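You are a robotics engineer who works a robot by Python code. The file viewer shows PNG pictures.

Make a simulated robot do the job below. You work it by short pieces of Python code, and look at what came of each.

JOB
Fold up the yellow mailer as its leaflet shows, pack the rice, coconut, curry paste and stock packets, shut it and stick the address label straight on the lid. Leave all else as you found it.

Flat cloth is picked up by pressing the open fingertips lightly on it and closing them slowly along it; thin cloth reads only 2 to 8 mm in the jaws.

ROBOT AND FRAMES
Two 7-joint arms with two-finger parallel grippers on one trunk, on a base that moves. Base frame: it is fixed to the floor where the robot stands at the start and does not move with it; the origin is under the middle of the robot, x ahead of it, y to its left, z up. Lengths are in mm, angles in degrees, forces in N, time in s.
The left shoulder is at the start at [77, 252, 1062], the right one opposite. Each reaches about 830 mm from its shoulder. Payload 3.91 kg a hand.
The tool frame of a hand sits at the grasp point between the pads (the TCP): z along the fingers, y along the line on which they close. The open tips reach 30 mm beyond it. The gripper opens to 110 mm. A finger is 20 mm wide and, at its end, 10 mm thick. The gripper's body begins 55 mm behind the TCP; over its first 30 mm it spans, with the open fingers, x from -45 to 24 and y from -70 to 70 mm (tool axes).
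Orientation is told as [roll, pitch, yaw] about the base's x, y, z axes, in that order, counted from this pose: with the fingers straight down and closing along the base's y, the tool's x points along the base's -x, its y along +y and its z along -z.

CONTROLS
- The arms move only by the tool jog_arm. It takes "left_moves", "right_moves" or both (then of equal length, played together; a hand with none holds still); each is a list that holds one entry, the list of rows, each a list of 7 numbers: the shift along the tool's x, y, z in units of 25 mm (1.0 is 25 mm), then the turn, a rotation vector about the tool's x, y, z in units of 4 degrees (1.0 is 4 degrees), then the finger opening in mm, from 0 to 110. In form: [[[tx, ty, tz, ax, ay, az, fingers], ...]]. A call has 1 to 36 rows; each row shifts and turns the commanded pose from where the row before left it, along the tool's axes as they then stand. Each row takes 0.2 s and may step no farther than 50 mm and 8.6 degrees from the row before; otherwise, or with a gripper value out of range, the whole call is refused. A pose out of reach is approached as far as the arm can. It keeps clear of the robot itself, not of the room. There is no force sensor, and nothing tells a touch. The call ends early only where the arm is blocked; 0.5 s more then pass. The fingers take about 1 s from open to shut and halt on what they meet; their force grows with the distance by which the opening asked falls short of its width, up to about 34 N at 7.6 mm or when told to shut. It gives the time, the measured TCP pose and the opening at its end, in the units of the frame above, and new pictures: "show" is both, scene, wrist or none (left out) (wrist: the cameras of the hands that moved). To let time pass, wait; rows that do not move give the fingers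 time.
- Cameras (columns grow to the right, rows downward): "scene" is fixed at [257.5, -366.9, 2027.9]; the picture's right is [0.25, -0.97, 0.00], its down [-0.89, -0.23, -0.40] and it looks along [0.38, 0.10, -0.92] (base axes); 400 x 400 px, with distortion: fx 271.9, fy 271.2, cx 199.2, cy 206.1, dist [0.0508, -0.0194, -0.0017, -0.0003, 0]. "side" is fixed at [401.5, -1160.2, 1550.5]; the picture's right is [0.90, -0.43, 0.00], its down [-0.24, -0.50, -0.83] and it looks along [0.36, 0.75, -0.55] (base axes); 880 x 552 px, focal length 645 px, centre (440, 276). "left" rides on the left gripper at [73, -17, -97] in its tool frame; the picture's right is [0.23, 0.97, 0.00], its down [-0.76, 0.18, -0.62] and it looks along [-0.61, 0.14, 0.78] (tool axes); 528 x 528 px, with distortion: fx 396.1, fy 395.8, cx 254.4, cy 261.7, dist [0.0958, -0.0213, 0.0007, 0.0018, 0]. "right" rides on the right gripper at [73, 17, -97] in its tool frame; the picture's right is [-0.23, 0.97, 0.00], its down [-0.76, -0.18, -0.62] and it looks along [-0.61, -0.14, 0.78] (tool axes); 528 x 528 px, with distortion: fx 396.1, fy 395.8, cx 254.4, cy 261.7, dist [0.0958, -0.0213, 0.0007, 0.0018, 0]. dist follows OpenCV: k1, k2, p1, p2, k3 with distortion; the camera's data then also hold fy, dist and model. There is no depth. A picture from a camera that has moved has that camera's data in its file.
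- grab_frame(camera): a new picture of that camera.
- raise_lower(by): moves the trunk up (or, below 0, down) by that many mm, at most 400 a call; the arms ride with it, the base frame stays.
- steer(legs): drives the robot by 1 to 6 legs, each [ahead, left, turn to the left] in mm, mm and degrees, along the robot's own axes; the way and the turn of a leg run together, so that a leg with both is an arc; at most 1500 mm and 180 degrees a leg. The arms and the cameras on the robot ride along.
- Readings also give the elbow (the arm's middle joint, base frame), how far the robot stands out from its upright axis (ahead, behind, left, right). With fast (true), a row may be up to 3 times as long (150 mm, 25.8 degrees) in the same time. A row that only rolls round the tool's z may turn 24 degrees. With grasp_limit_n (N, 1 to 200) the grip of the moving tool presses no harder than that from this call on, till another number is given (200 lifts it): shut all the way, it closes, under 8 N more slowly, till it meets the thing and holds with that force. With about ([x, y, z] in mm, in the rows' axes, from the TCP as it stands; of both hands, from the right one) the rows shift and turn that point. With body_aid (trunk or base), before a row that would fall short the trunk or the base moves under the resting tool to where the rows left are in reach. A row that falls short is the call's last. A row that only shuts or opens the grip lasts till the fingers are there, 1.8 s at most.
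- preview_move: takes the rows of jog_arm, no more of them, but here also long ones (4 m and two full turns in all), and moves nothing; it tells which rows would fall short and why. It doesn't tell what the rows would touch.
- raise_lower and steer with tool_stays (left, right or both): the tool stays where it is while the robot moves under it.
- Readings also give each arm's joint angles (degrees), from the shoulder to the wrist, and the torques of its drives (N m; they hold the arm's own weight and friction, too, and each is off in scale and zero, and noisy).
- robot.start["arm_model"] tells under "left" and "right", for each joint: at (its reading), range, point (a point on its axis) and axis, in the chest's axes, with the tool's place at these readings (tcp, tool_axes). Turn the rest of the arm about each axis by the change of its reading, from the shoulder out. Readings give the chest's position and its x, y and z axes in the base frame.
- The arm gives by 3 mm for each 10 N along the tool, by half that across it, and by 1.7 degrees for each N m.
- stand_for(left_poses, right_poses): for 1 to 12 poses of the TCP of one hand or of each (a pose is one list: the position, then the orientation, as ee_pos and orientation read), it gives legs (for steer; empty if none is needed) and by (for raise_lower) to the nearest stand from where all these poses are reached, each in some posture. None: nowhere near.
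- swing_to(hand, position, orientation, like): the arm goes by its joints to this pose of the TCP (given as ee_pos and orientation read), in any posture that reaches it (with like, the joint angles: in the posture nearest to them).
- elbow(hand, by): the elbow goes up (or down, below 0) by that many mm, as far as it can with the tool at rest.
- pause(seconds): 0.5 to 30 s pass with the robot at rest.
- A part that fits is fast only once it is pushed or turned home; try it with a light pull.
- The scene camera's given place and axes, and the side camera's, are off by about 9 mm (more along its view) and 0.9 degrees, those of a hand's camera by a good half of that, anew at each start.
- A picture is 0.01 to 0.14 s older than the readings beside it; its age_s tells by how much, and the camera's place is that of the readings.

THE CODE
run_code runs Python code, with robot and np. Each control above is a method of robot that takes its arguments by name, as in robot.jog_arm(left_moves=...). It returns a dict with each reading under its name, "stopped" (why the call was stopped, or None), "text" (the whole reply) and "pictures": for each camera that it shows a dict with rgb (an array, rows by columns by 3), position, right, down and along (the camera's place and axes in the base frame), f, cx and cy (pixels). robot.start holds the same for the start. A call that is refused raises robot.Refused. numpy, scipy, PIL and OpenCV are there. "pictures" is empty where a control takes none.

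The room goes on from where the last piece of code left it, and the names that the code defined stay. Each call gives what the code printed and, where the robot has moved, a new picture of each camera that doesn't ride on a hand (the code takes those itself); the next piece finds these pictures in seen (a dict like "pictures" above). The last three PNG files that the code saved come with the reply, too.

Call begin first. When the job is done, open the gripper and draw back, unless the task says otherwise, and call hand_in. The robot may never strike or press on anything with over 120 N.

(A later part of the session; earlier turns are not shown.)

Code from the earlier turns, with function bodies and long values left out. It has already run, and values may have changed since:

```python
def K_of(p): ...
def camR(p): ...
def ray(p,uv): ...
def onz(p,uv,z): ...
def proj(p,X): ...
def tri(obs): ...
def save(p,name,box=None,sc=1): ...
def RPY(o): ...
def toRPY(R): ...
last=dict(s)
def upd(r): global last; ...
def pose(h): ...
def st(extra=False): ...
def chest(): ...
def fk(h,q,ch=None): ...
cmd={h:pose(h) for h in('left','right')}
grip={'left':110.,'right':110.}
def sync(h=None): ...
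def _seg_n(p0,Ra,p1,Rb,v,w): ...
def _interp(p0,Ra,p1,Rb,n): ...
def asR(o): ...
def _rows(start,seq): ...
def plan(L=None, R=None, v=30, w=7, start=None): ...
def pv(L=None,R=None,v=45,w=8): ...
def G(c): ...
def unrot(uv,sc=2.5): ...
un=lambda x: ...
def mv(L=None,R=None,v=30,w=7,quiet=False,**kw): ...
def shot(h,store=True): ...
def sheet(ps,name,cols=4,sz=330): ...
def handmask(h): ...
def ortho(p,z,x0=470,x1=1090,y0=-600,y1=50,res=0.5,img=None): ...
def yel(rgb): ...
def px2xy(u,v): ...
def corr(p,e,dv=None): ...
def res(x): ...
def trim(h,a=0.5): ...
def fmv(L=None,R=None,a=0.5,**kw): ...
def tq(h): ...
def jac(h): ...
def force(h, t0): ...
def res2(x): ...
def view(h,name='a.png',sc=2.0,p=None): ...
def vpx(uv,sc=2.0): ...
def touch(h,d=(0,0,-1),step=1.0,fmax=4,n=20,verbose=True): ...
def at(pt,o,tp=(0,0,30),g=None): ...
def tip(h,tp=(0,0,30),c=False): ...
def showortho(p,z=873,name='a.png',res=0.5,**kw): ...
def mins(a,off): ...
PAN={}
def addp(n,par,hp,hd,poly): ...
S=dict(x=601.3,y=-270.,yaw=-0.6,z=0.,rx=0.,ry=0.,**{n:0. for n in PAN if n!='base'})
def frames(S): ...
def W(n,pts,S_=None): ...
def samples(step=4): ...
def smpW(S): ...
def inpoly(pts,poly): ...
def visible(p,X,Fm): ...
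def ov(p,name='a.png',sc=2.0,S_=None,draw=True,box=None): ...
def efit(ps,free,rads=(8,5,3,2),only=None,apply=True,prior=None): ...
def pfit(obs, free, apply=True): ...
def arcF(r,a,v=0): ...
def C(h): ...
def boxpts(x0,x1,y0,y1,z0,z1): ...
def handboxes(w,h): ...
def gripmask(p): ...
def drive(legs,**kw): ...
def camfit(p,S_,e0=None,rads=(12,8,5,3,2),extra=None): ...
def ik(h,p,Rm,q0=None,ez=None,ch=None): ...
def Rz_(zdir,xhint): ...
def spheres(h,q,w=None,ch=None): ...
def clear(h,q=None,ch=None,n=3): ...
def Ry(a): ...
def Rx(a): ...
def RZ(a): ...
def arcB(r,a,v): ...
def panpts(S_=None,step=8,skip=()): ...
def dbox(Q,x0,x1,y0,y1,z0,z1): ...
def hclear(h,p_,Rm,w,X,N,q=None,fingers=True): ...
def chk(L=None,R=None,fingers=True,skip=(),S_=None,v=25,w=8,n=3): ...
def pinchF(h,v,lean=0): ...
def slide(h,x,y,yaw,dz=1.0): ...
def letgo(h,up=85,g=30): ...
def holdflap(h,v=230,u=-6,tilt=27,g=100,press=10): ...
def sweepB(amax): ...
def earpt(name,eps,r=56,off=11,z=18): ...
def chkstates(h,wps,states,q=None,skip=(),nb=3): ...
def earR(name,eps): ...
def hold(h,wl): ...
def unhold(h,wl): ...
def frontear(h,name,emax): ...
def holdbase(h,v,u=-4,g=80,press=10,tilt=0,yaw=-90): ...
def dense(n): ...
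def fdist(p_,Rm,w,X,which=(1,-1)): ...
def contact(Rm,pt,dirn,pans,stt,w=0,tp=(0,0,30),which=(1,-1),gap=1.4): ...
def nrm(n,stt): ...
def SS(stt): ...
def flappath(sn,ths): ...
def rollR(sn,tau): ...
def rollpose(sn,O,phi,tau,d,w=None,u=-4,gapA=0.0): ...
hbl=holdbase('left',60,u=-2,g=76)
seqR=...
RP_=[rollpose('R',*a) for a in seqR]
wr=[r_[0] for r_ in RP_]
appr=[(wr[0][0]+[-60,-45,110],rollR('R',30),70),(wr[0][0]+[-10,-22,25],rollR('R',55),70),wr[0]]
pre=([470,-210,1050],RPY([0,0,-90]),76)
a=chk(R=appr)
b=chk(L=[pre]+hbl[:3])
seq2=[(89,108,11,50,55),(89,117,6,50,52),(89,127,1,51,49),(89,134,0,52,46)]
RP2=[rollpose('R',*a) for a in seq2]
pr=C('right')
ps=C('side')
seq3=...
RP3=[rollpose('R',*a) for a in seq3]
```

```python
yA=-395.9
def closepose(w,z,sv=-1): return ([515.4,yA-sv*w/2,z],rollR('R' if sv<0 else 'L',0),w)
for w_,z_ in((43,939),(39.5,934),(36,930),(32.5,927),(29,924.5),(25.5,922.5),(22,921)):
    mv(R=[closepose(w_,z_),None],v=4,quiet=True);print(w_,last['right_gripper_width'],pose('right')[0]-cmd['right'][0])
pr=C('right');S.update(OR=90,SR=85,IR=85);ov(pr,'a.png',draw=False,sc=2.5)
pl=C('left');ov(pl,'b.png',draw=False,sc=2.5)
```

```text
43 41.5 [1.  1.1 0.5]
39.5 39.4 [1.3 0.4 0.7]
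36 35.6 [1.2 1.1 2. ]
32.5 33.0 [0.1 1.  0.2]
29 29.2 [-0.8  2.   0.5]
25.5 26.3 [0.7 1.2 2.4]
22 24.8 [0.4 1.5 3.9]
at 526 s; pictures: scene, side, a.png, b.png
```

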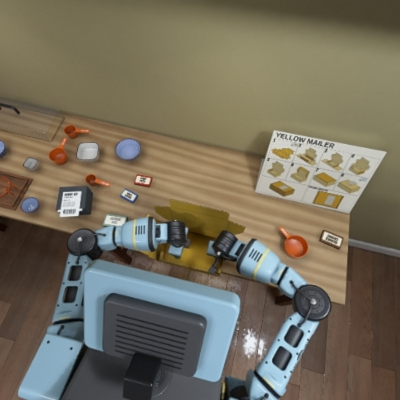

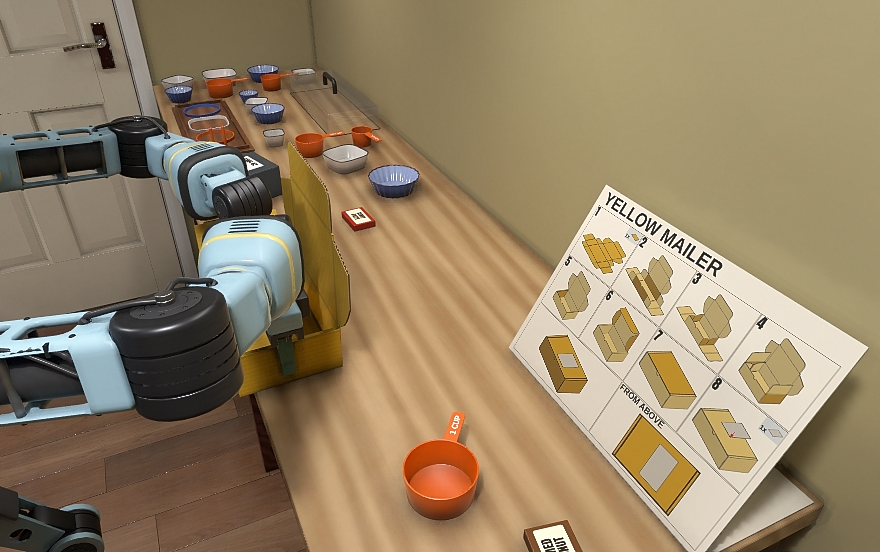

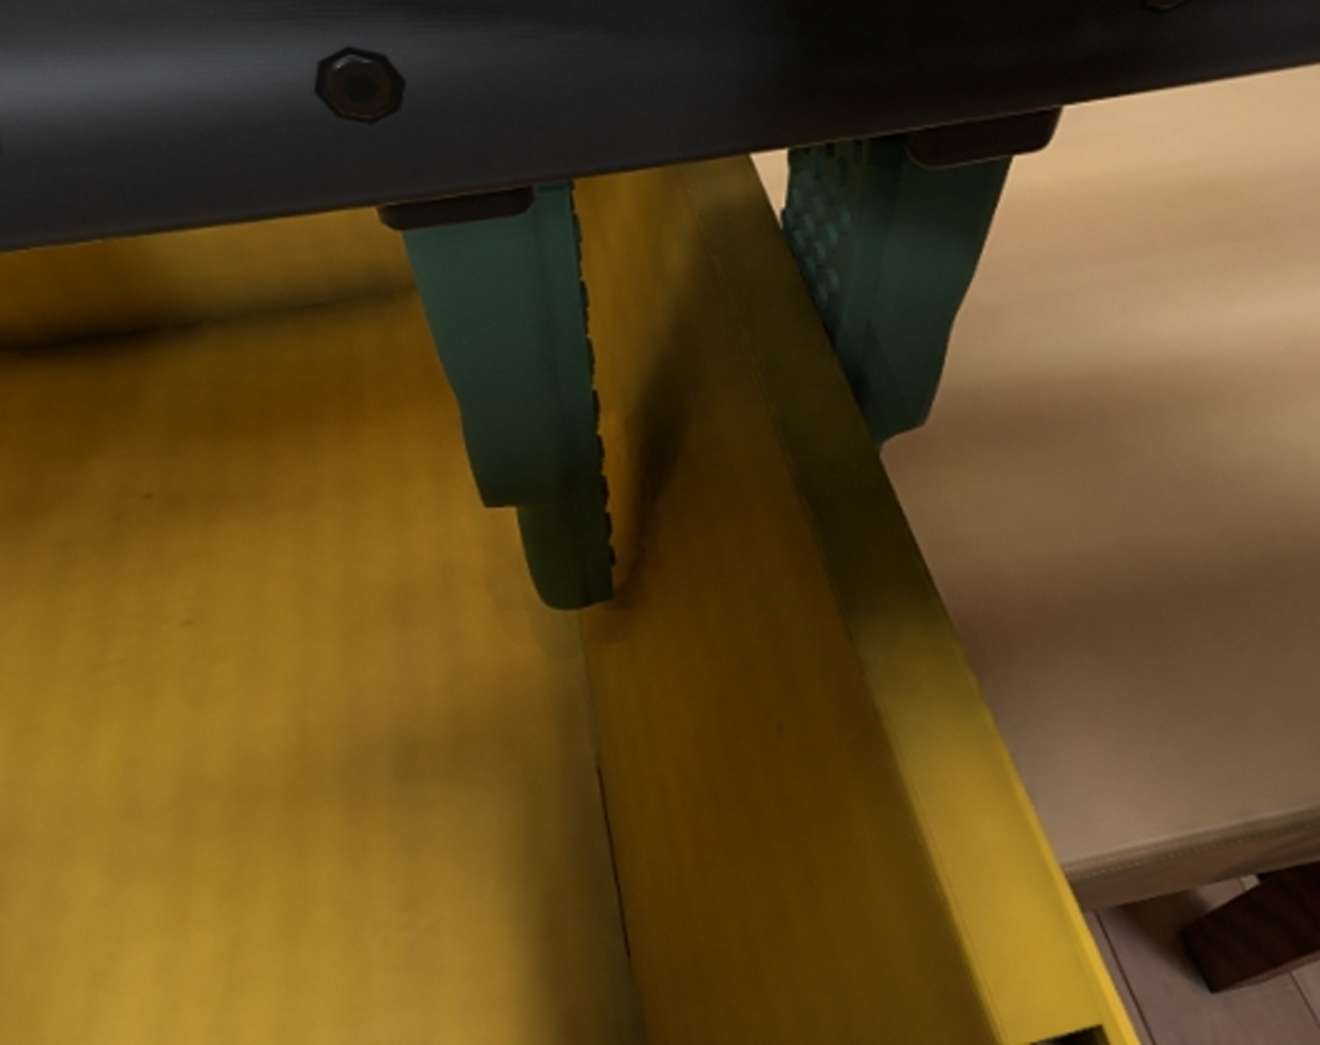

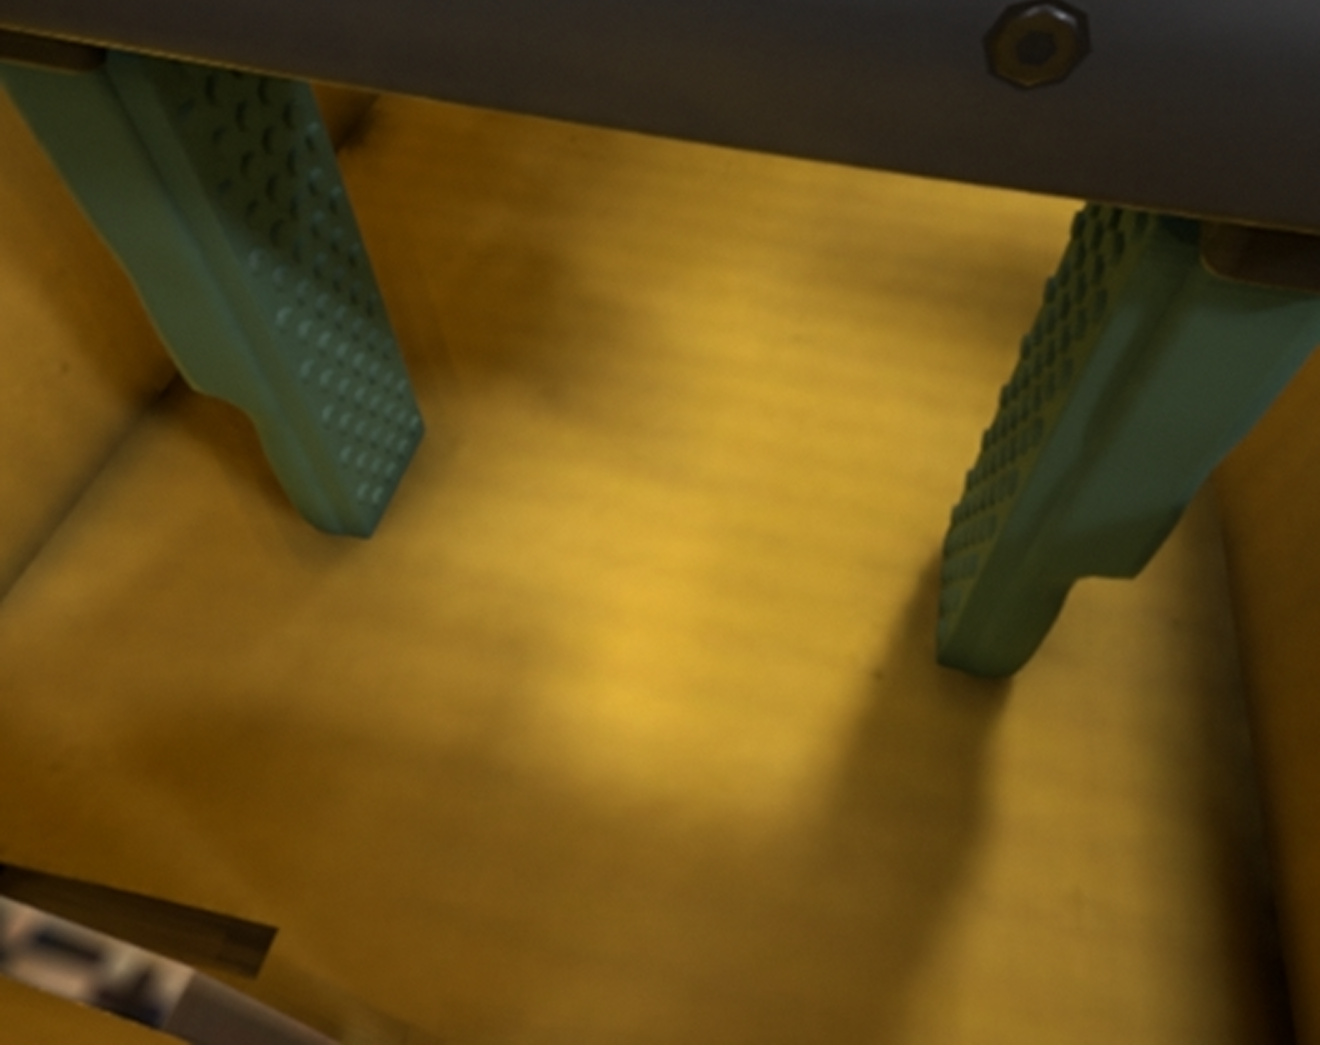

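```python
mv(R=([515.4,yA+24.8/2,924.5],),v=4)
for w_ in (18.5,15,11.5,8):
    wa=last['right_gripper_width']
    mv(R=[([515.4,yA+max(wa-3,12)/2,924.5],None,w_),None,None],v=4,quiet=True);print(w_,last['right_gripper_width'],pose('right')[0]-cmd['right'][0])
pr=C('right');S.update(OR=90,SR=90,IR=90);ov(pr,'a.png',draw=False,sc=2.5)
```

```text
right [ 515.8 -383.4  924.9] [ 0.6 -0.2  0. ] err [0.4 0.1 0.4] ang 0.6 w 24.7 q [ 124   28 -105  100  -85   77 -110]
18.5 22.8 [1.  0.1 1.4]
15 20.1 [0.5 0.9 1.1]
11.5 18.0 [-0.6  0.5  1.4]
8 17.4 [-0.6  1.4  1.4]
at 530 s; pictures: scene, side, a.png
```

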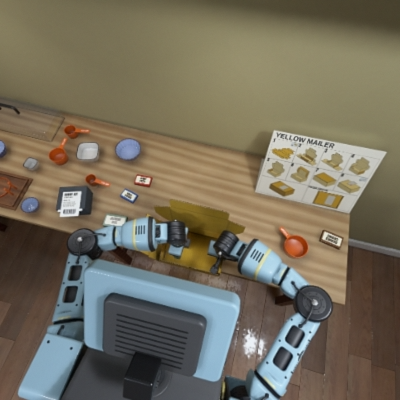

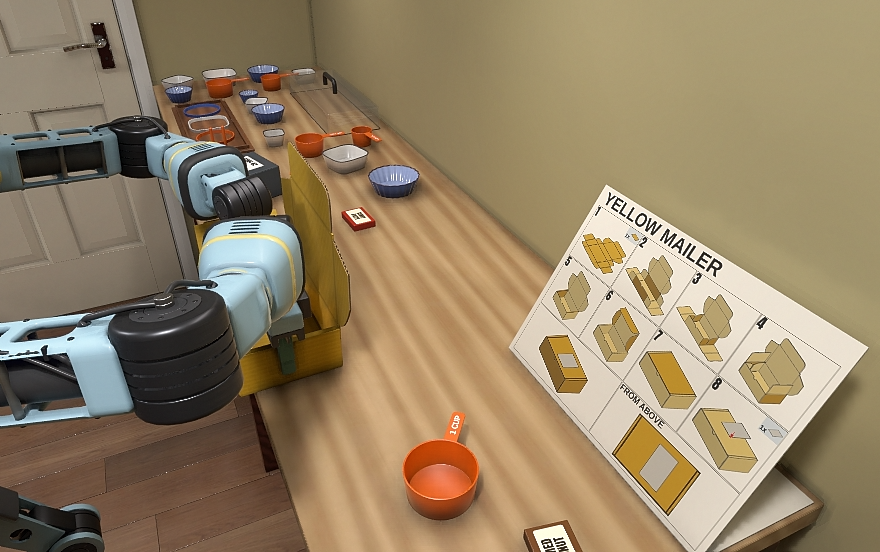

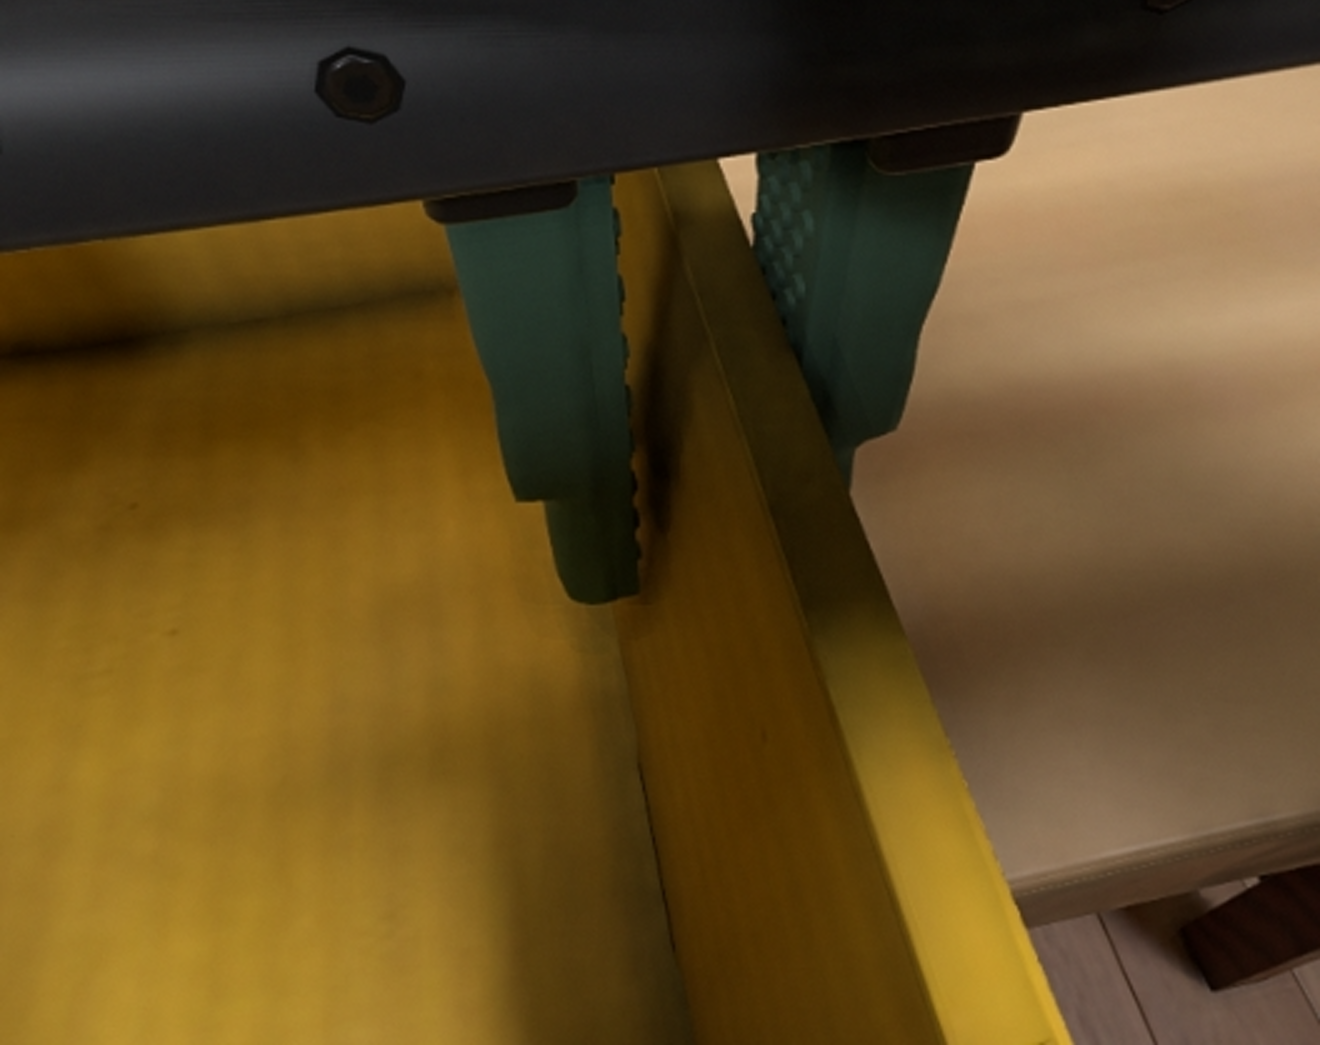

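```python
mv(R=[([515.4,yA+10.5,924.5],None,24),None,None],v=4,quiet=True);print(last['right_gripper_width'])
mv(R=([515.4,yA+11,906.5],),v=3);print(last['right_gripper_width'])
pr=C('right');ov(pr,'a.png',draw=False,sc=2.5)
for w_ in (17,13,9,4):
    wa=last['right_gripper_width']
    mv(R=[([515.4,yA+max(wa-3,12)/2,906.5],None,w_),None,None],v=4,quiet=True);print(w_,last['right_gripper_width'],pose('right')[0]-cmd['right'][0])
pr=C('right');ov(pr,'b.png',draw=False,sc=2.5)
```

```text
23.8
right [ 517.8 -383.3  908.3] [ 0.5 -0.4  0. ] err [2.4 1.6 1.8] ang 0.6 w 24.8 q [ 122   28 -105   99  -87   76 -110]
24.8
17 20.4 [1.2 0.5 2.2]
13 15.4 [ 3.4 -0.4  2. ]
9 10.0 [1.5 0.4 2.1]
4 9.0 [2.5 1.1 1.5]
at 536 s; pictures: scene, side, a.png, b.png
```

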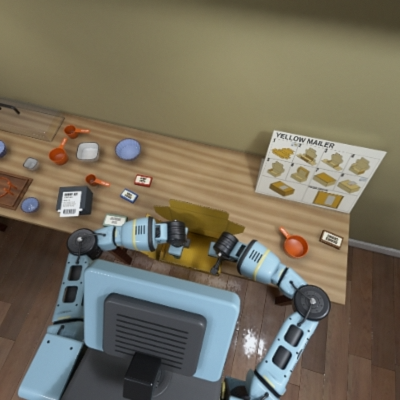

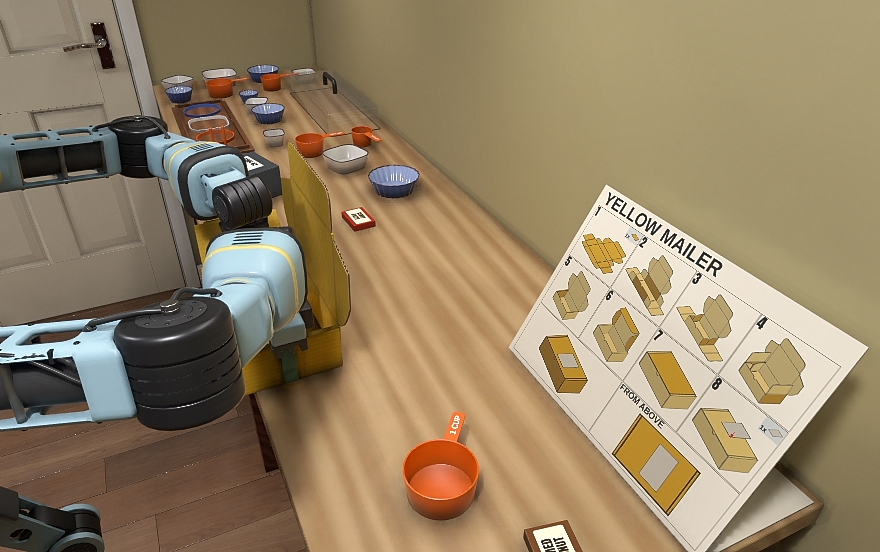

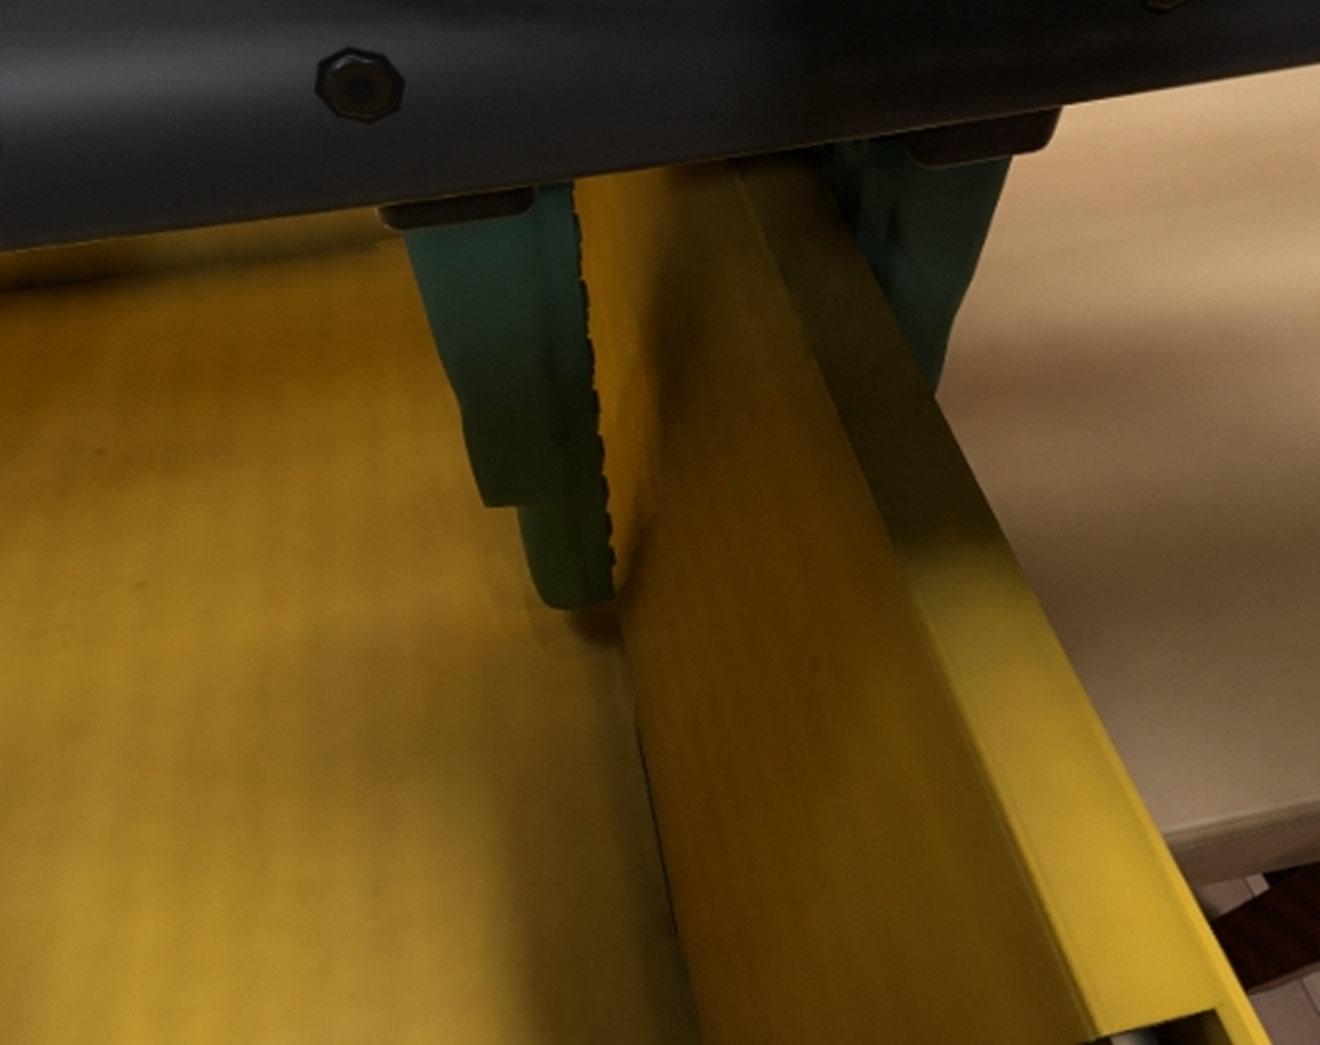

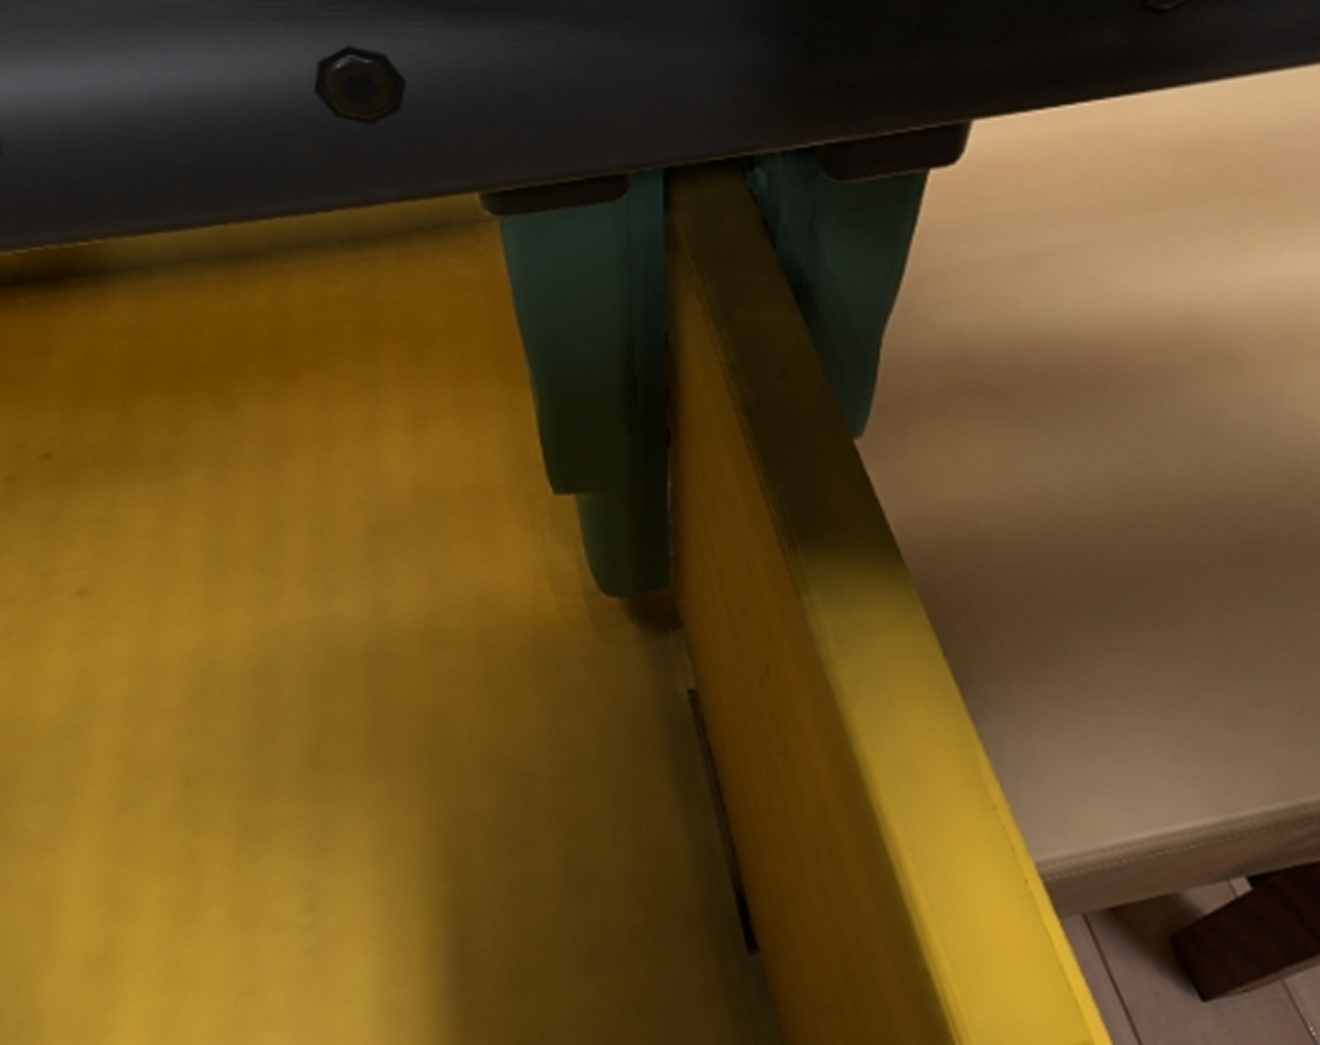

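```python
mv(R=[(None,None,14),None,(None,None,20),None,(None,None,30),None],quiet=True)
mv(R=(cmd['right'][0]+[0,0,110],),v=12,quiet=True);trim('right')
unhold('left',hbl)
fmv(L=([440,-120,1080],[0,0,-30],100),quiet=True)
fmv(R=([470,-330,1010],[-15,0,-20],100),quiet=True)
pr=C('right');pl=C('left');ps=C('side')
efit([pl,pr],['x','y','yaw','F','B','OR','IR','SR','OL','IL','eFL','eBL'],rads=(6,4,2));ov(pr,'a.png',draw=False,sc=2.5);ov(pl,'b.png')
```

```text
{'x': 520.9, 'y': -271.2, 'yaw': 0.2, 'F': 86.7, 'B': 89.0, 'OR': 92.4, 'IR': 88.1, 'SR': 88.7, 'OL': 54.8, 'IL': -3.3, 'eFL': 84.4, 'eBL': 87.9} n 691 med 0.50
at 548 s; pictures: scene, side, a.png, b.png
```

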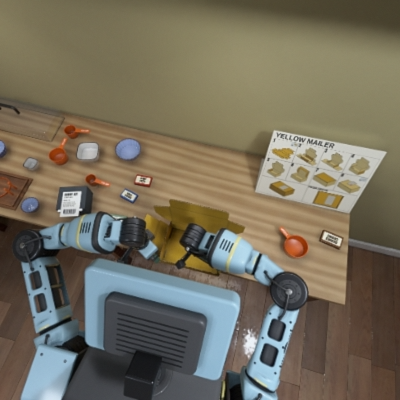

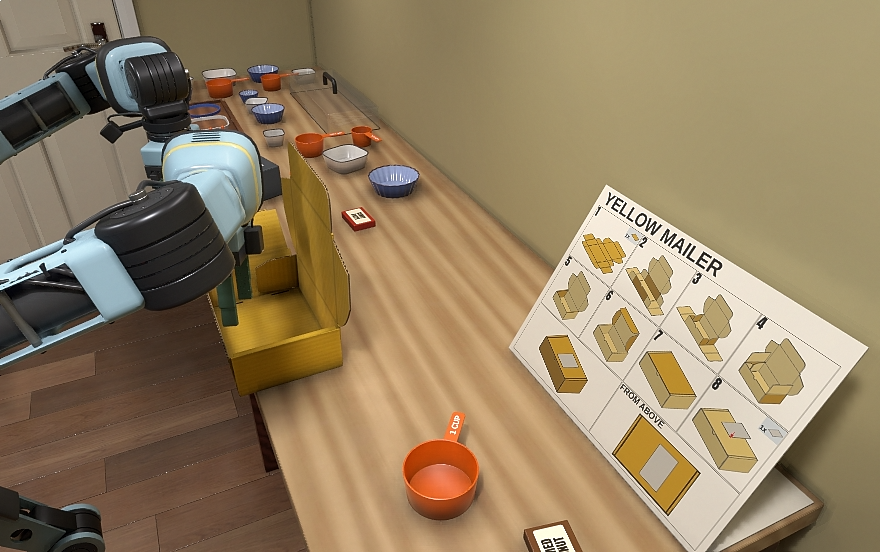

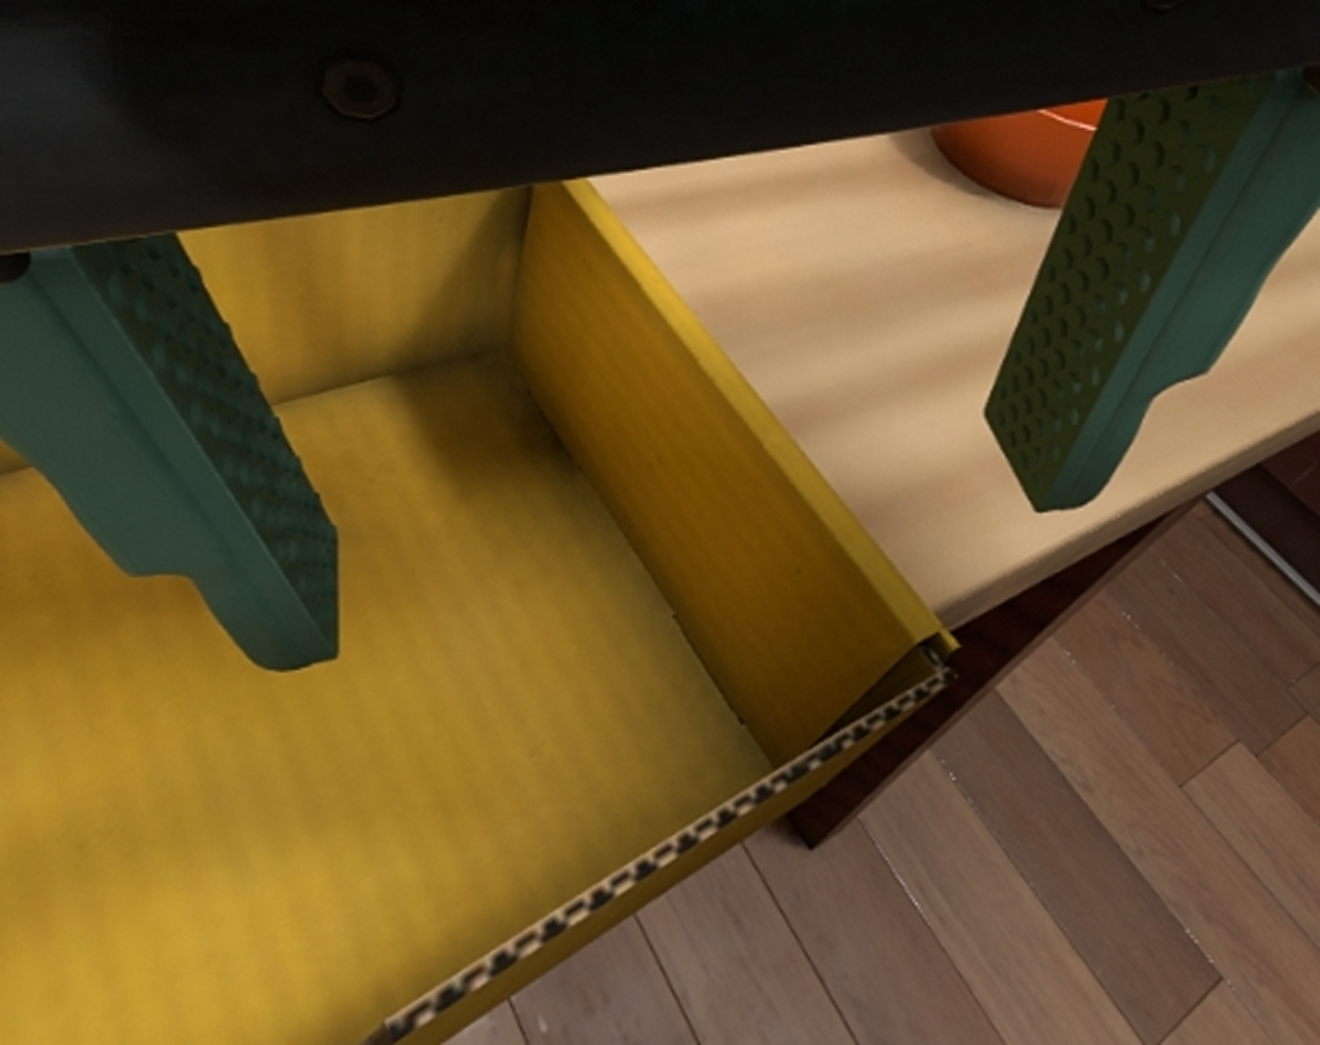

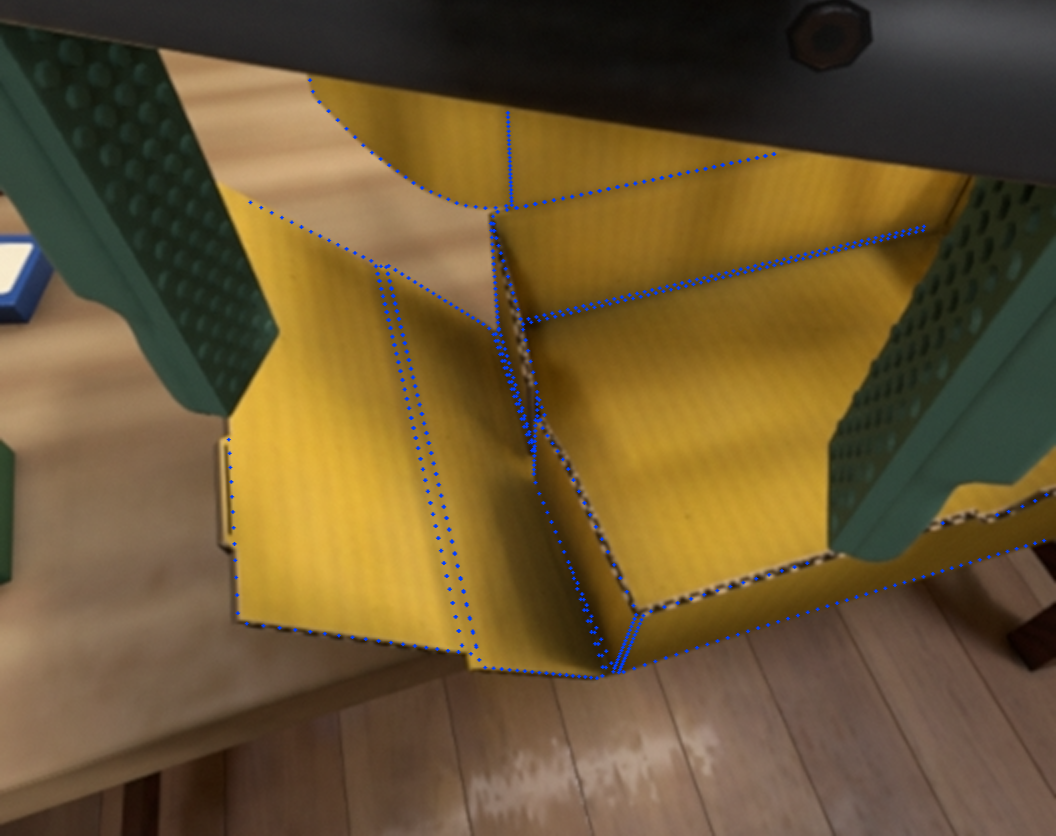

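```python
for n,pn in PAN.items():
    if pn['hp'] is not None: pn['hp'][2]=0.
S.update(OR=90,SR=90,IR=90,eFR=90,eBR=90)
efit([pl,pr],['x','y','yaw','F','B','OL','IL','eFL','eBL'],rads=(6,4,2))
hb=holdbase('right',-76,u=-2,g=76)
seqL=[(43,0,58,50,70)]+seqR[1:]+seq2
RL_=[rollpose('L',*a) for a in seqL];wl=[r_[0] for r_ in RL_]
appl=[(wl[0][0]+[-60,45,110],rollR('L',30),70),(wl[0][0]+[-10,22,25],rollR('L',55),70),wl[0]]
pre=([470,-350,1040],RPY([0,0,-90]),76)
a=chk(L=appl);b=chk(R=[pre]+hb[:3])
chkstates('left',wl[:4],[r_[1] for r_ in RL_[:4]],nb=1)
```

```text
{'x': 519.9, 'y': -270.0, 'yaw': 0.1, 'F': 87.3, 'B': 85.5, 'OL': 56.2, 'IL': -6.3, 'eFL': 84.1, 'eBL': 88.3} n 832 med 0.50
left rows 14 mailer [(27, 'fing-', 'IL', 13), (27, 'tip-', 'IL', 13), (43, 'fing2-', 'IL', 13)] room (14, 'body', 'rice') ik 0 q [ 94  67 -79  94 139 -62   7]
right rows 17 mailer [(5, 'tip+', 'base', 16), (5, 'tip-', 'base', 16), (18, 'body', 'SR', 16)] room (92, 'body', 'table') ik 0 q [ 129   19 -114   96  -80   70  -18]
{'OL': 43, 'SL': 0, 'IL': 0} [(0, 'fing-', 'IL')] | nonfinger [(64, 'body', 'IL')] [(14, 'body', 'rice')] ik 0 [ 91  66 -74  94 137 -64   9]
{'OL': 54, 'SL': 0, 'IL': 0} [(2, 'tip-', 'IL')] | nonfinger [(65, 'body', 'IL')] [(31, 'body', 'rice')] ik 0 [ 93  66 -74  96 136 -62  13]
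{'OL': 70, 'SL': 0, 'IL': 0} [(2, 'tip-', 'IL')] | nonfinger [(68, 'body', 'IL')] [(54, 'body', 'rice')] ik 0 [ 96  63 -75 100 132 -60  21]
{'OL': 86, 'SL': 2, 'IL': 2} [(2, 'tip-', 'IL')] | nonfinger [(53, 'body', 'DL')] [(82, 'body', 'rice')] ik 0 [100  60 -77 103 127 -57  29]
at 548 s; pictures: none, as the robot has not moved
```

```python
S['B']=88
seqL=[(46,0,56,50,70)]+seqR[1:]+seq2
RL_=[rollpose('L',*a) for a in seqL];wl=[r_[0] for r_ in RL_]
appl=[(wl[0][0]+[-60,45,110],rollR('L',30),70),(wl[0][0]+[-10,20,25],rollR('L',53),70),wl[0]]
fmv(L=appl[:2],v=25,quiet=True);fmv(R=pre,quiet=True);hold('right',hb)
fmv(L=appl[2],v=8);print(clear('left'))
mv(L=wl[1:4],v=6,w=3)
mv(L=wl[4:7],v=5,w=3)
pl=C('left');S.update(RL_[6][1]);ov(pl,'a.png')
mv(L=wl[7:10],v=5,w=3)
for w_ in wl[10:]: mv(L=[w_,None],v=4,w=3,quiet=True)
print(pose('left')[0]-cmd['left'][0],last['left_gripper_width'],cmd['left'][0])
pl=C('left');S.update(RL_[-1][1]);ov(pl,'b.png')
```

```text
hold right [ 518.2 -346.2  903.1] [-3.6 -5.5 24.6]
left [515.4  -4.  943. ] [-56.   -0.3   0.1] err [ 0.   1.4 -0. ] ang 0.3 w 70.0 q [ 95  67 -78  95 136 -63  10]
[(23, 'body', 'rice'), (30, 'body', 'rice'), (40, 'body', 'rice')]
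left [516.  -88.5 982.2] [-53.6  -0.1   0.3] err [ 0.5  0.8 -0. ] ang 0.4 w 70.0 q [102  60 -81 103 128 -56  28]
left [ 515.4 -140.3  977.5] [-47.    0.1   0. ] err [-0.3  1.8 -0.9] ang 0.2 w 64.8 q [109  53 -86 105 119 -54  41]
left [ 514.4 -162.9  965.5] [-17.2   0.1   0.2] err [-1.3  0.1  2.4] ang 0.2 w 58.3 q [123  38 -98 104 102 -70  64]
[-0.6  0.1  0. ] 45.9 [ 515.7 -167.6  942.8]
at 573 s; pictures: scene, side, a.png, b.png
```

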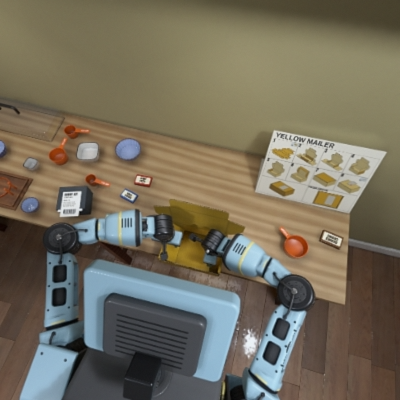

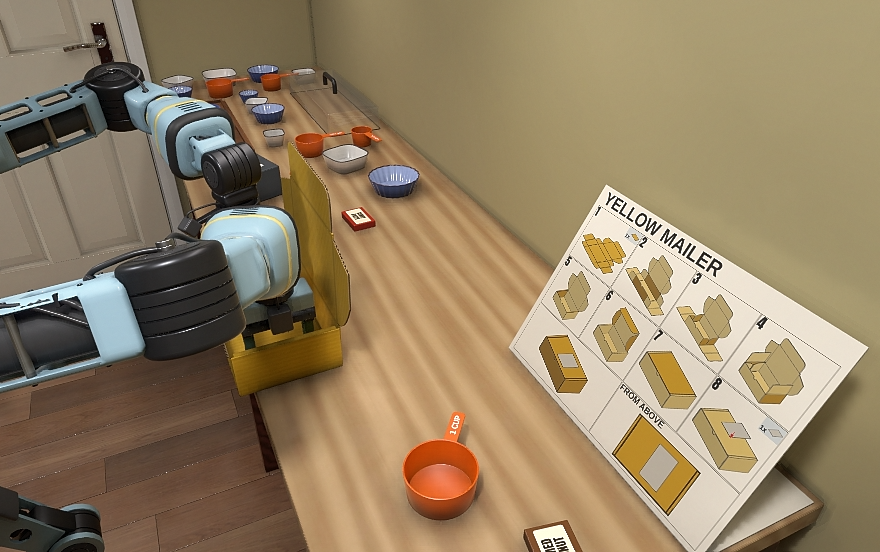

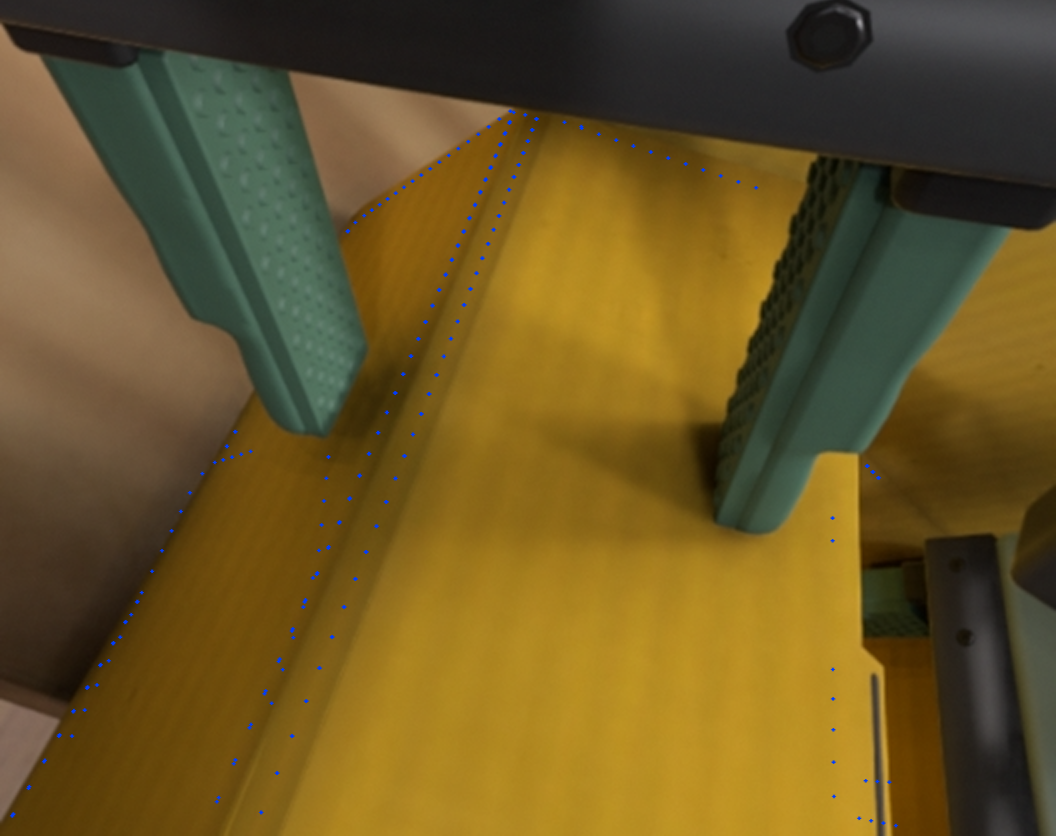

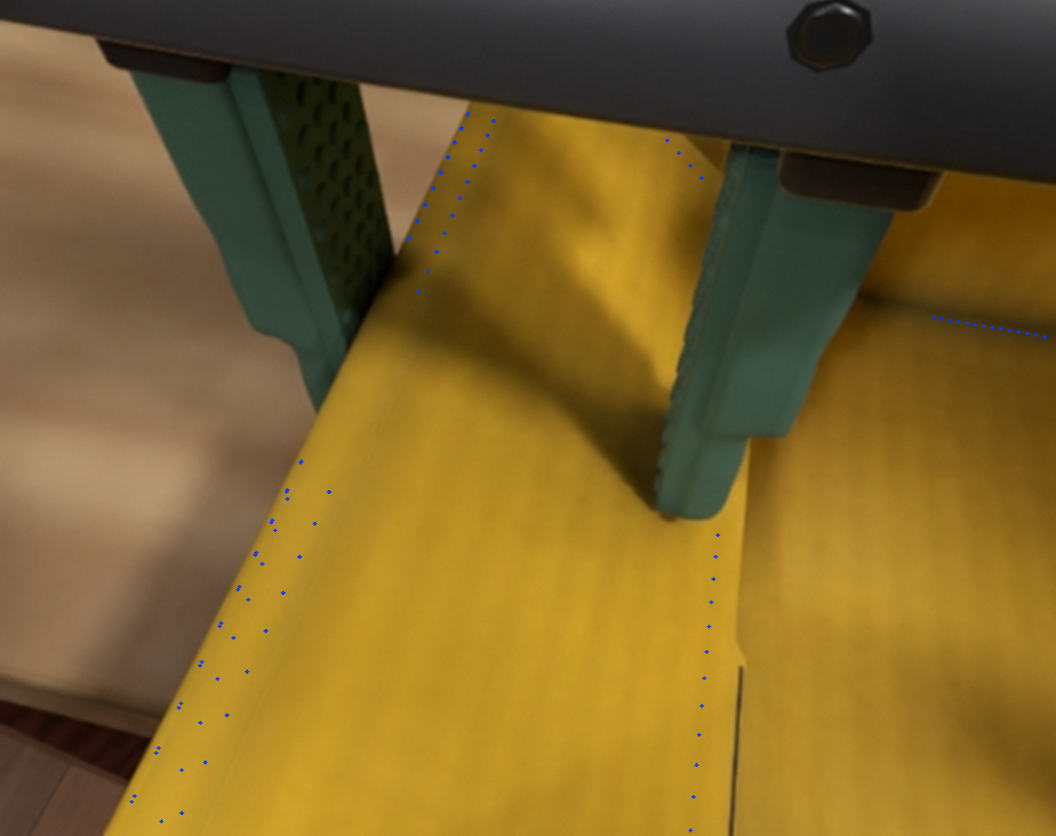

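```python
yA=-167.6+23
for w_,z_ in((43,939),(39.5,933),(36,928),(32.5,923),(29,917),(26,912),(23,907)):
    mv(L=[([515.7,yA-w_/2,z_],None,w_),None],v=3,quiet=True);print(w_,last['left_gripper_width'],pose('left')[0]-cmd['left'][0])
for w_ in (19,15,11,7,3):
    wa=last['left_gripper_width']
    mv(L=[([515.7,yA-max(wa-3.5,11)/2,906.5],None,w_),None,None],v=4,quiet=True);print(w_,last['left_gripper_width'],pose('left')[0]-cmd['left'][0])
pl=C('left');ov(pl,'a.png',draw=False,sc=2.5)
```

```text
43 43.3 [ 0.7 -0.5  0.4]
39.5 39.7 [-0.1  0.2 -0.6]
36 36.6 [ 0.3 -0.1  0.2]
32.5 32.2 [-0.7  0.2  0.8]
29 29.6 [-0.1 -1.  -1.8]
26 28.3 [ 0.9 -0.9  3.9]
23 26.6 [-1.3 -1.6 10.1]
19 24.0 [-0.9 -0.  10.9]
15 20.8 [ 0.1 -1.2  8.9]
11 17.6 [ 0.1 -0.4 10.1]
7 16.2 [ 0.4 -0.5  9.1]
3 15.2 [ 0.4 -0.9  9.1]
at 586 s; pictures: scene, side, a.png
```

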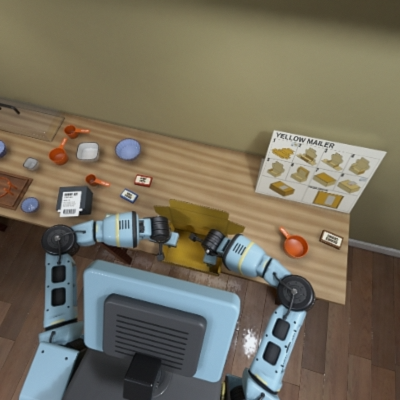

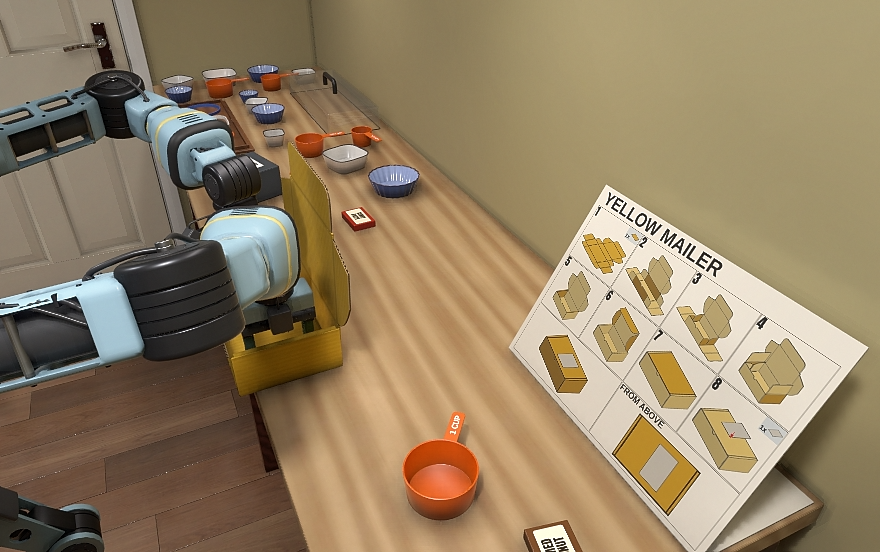

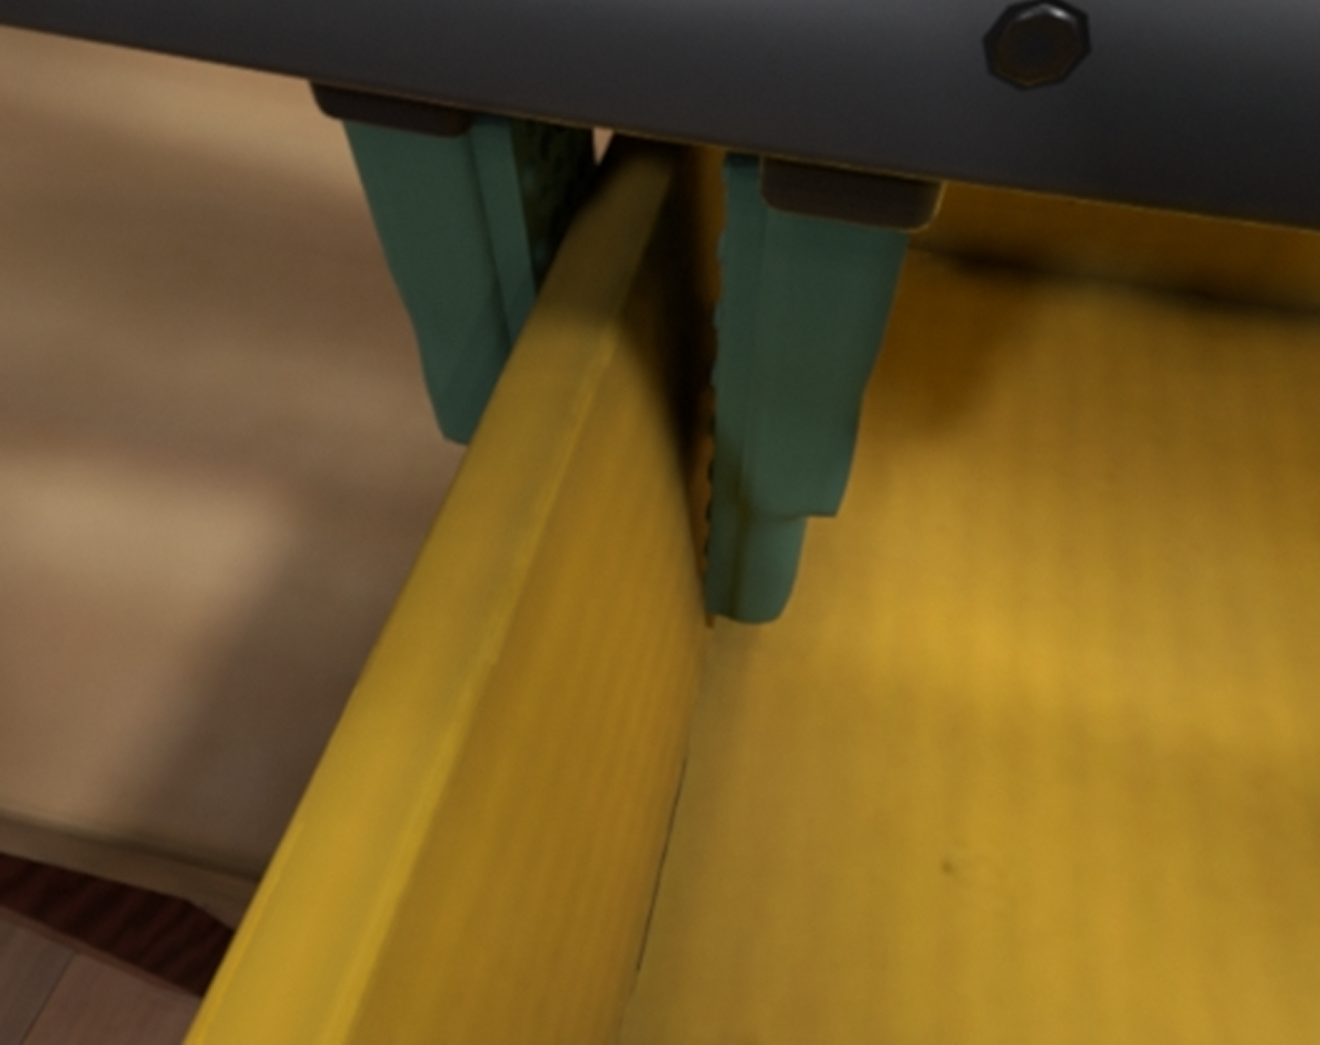

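```python
mv(L=([515.7,yA-7.6,915.5],),v=4,quiet=True);print(last['left_gripper_width'])
mv(L=[([515.7,yA-10.5,915.5],None,24),None,None],v=4,quiet=True);print(last['left_gripper_width'])
mv(L=([515.7,yA-11,906.5],),v=3)
for w_ in (17,13,9,4):
    wa=last['left_gripper_width']
    mv(L=[([515.7,yA-max(wa-3,11)/2,906.5],None,w_),None,None],v=4,quiet=True);print(w_,last['left_gripper_width'],pose('left')[0]-cmd['left'][0])
pl=C('left');ov(pl,'a.png',draw=False,sc=2.5)
```

```text
8.8
23.7
left [ 515.5 -155.3  906.5] [0.3 0.  0.1] err [-0.2  0.3  0. ] ang 0.3 w 23.7 q [ 123   29 -106  100   94  -76   70]
17 17.4 [-0.5  1.4 -0.5]
13 13.3 [0.2 0.2 0.4]
9 9.6 [0.5 0.7 0.1]
4 8.9 [0.5 0.7 0.1]
at 592 s; pictures: scene, side, a.png
```

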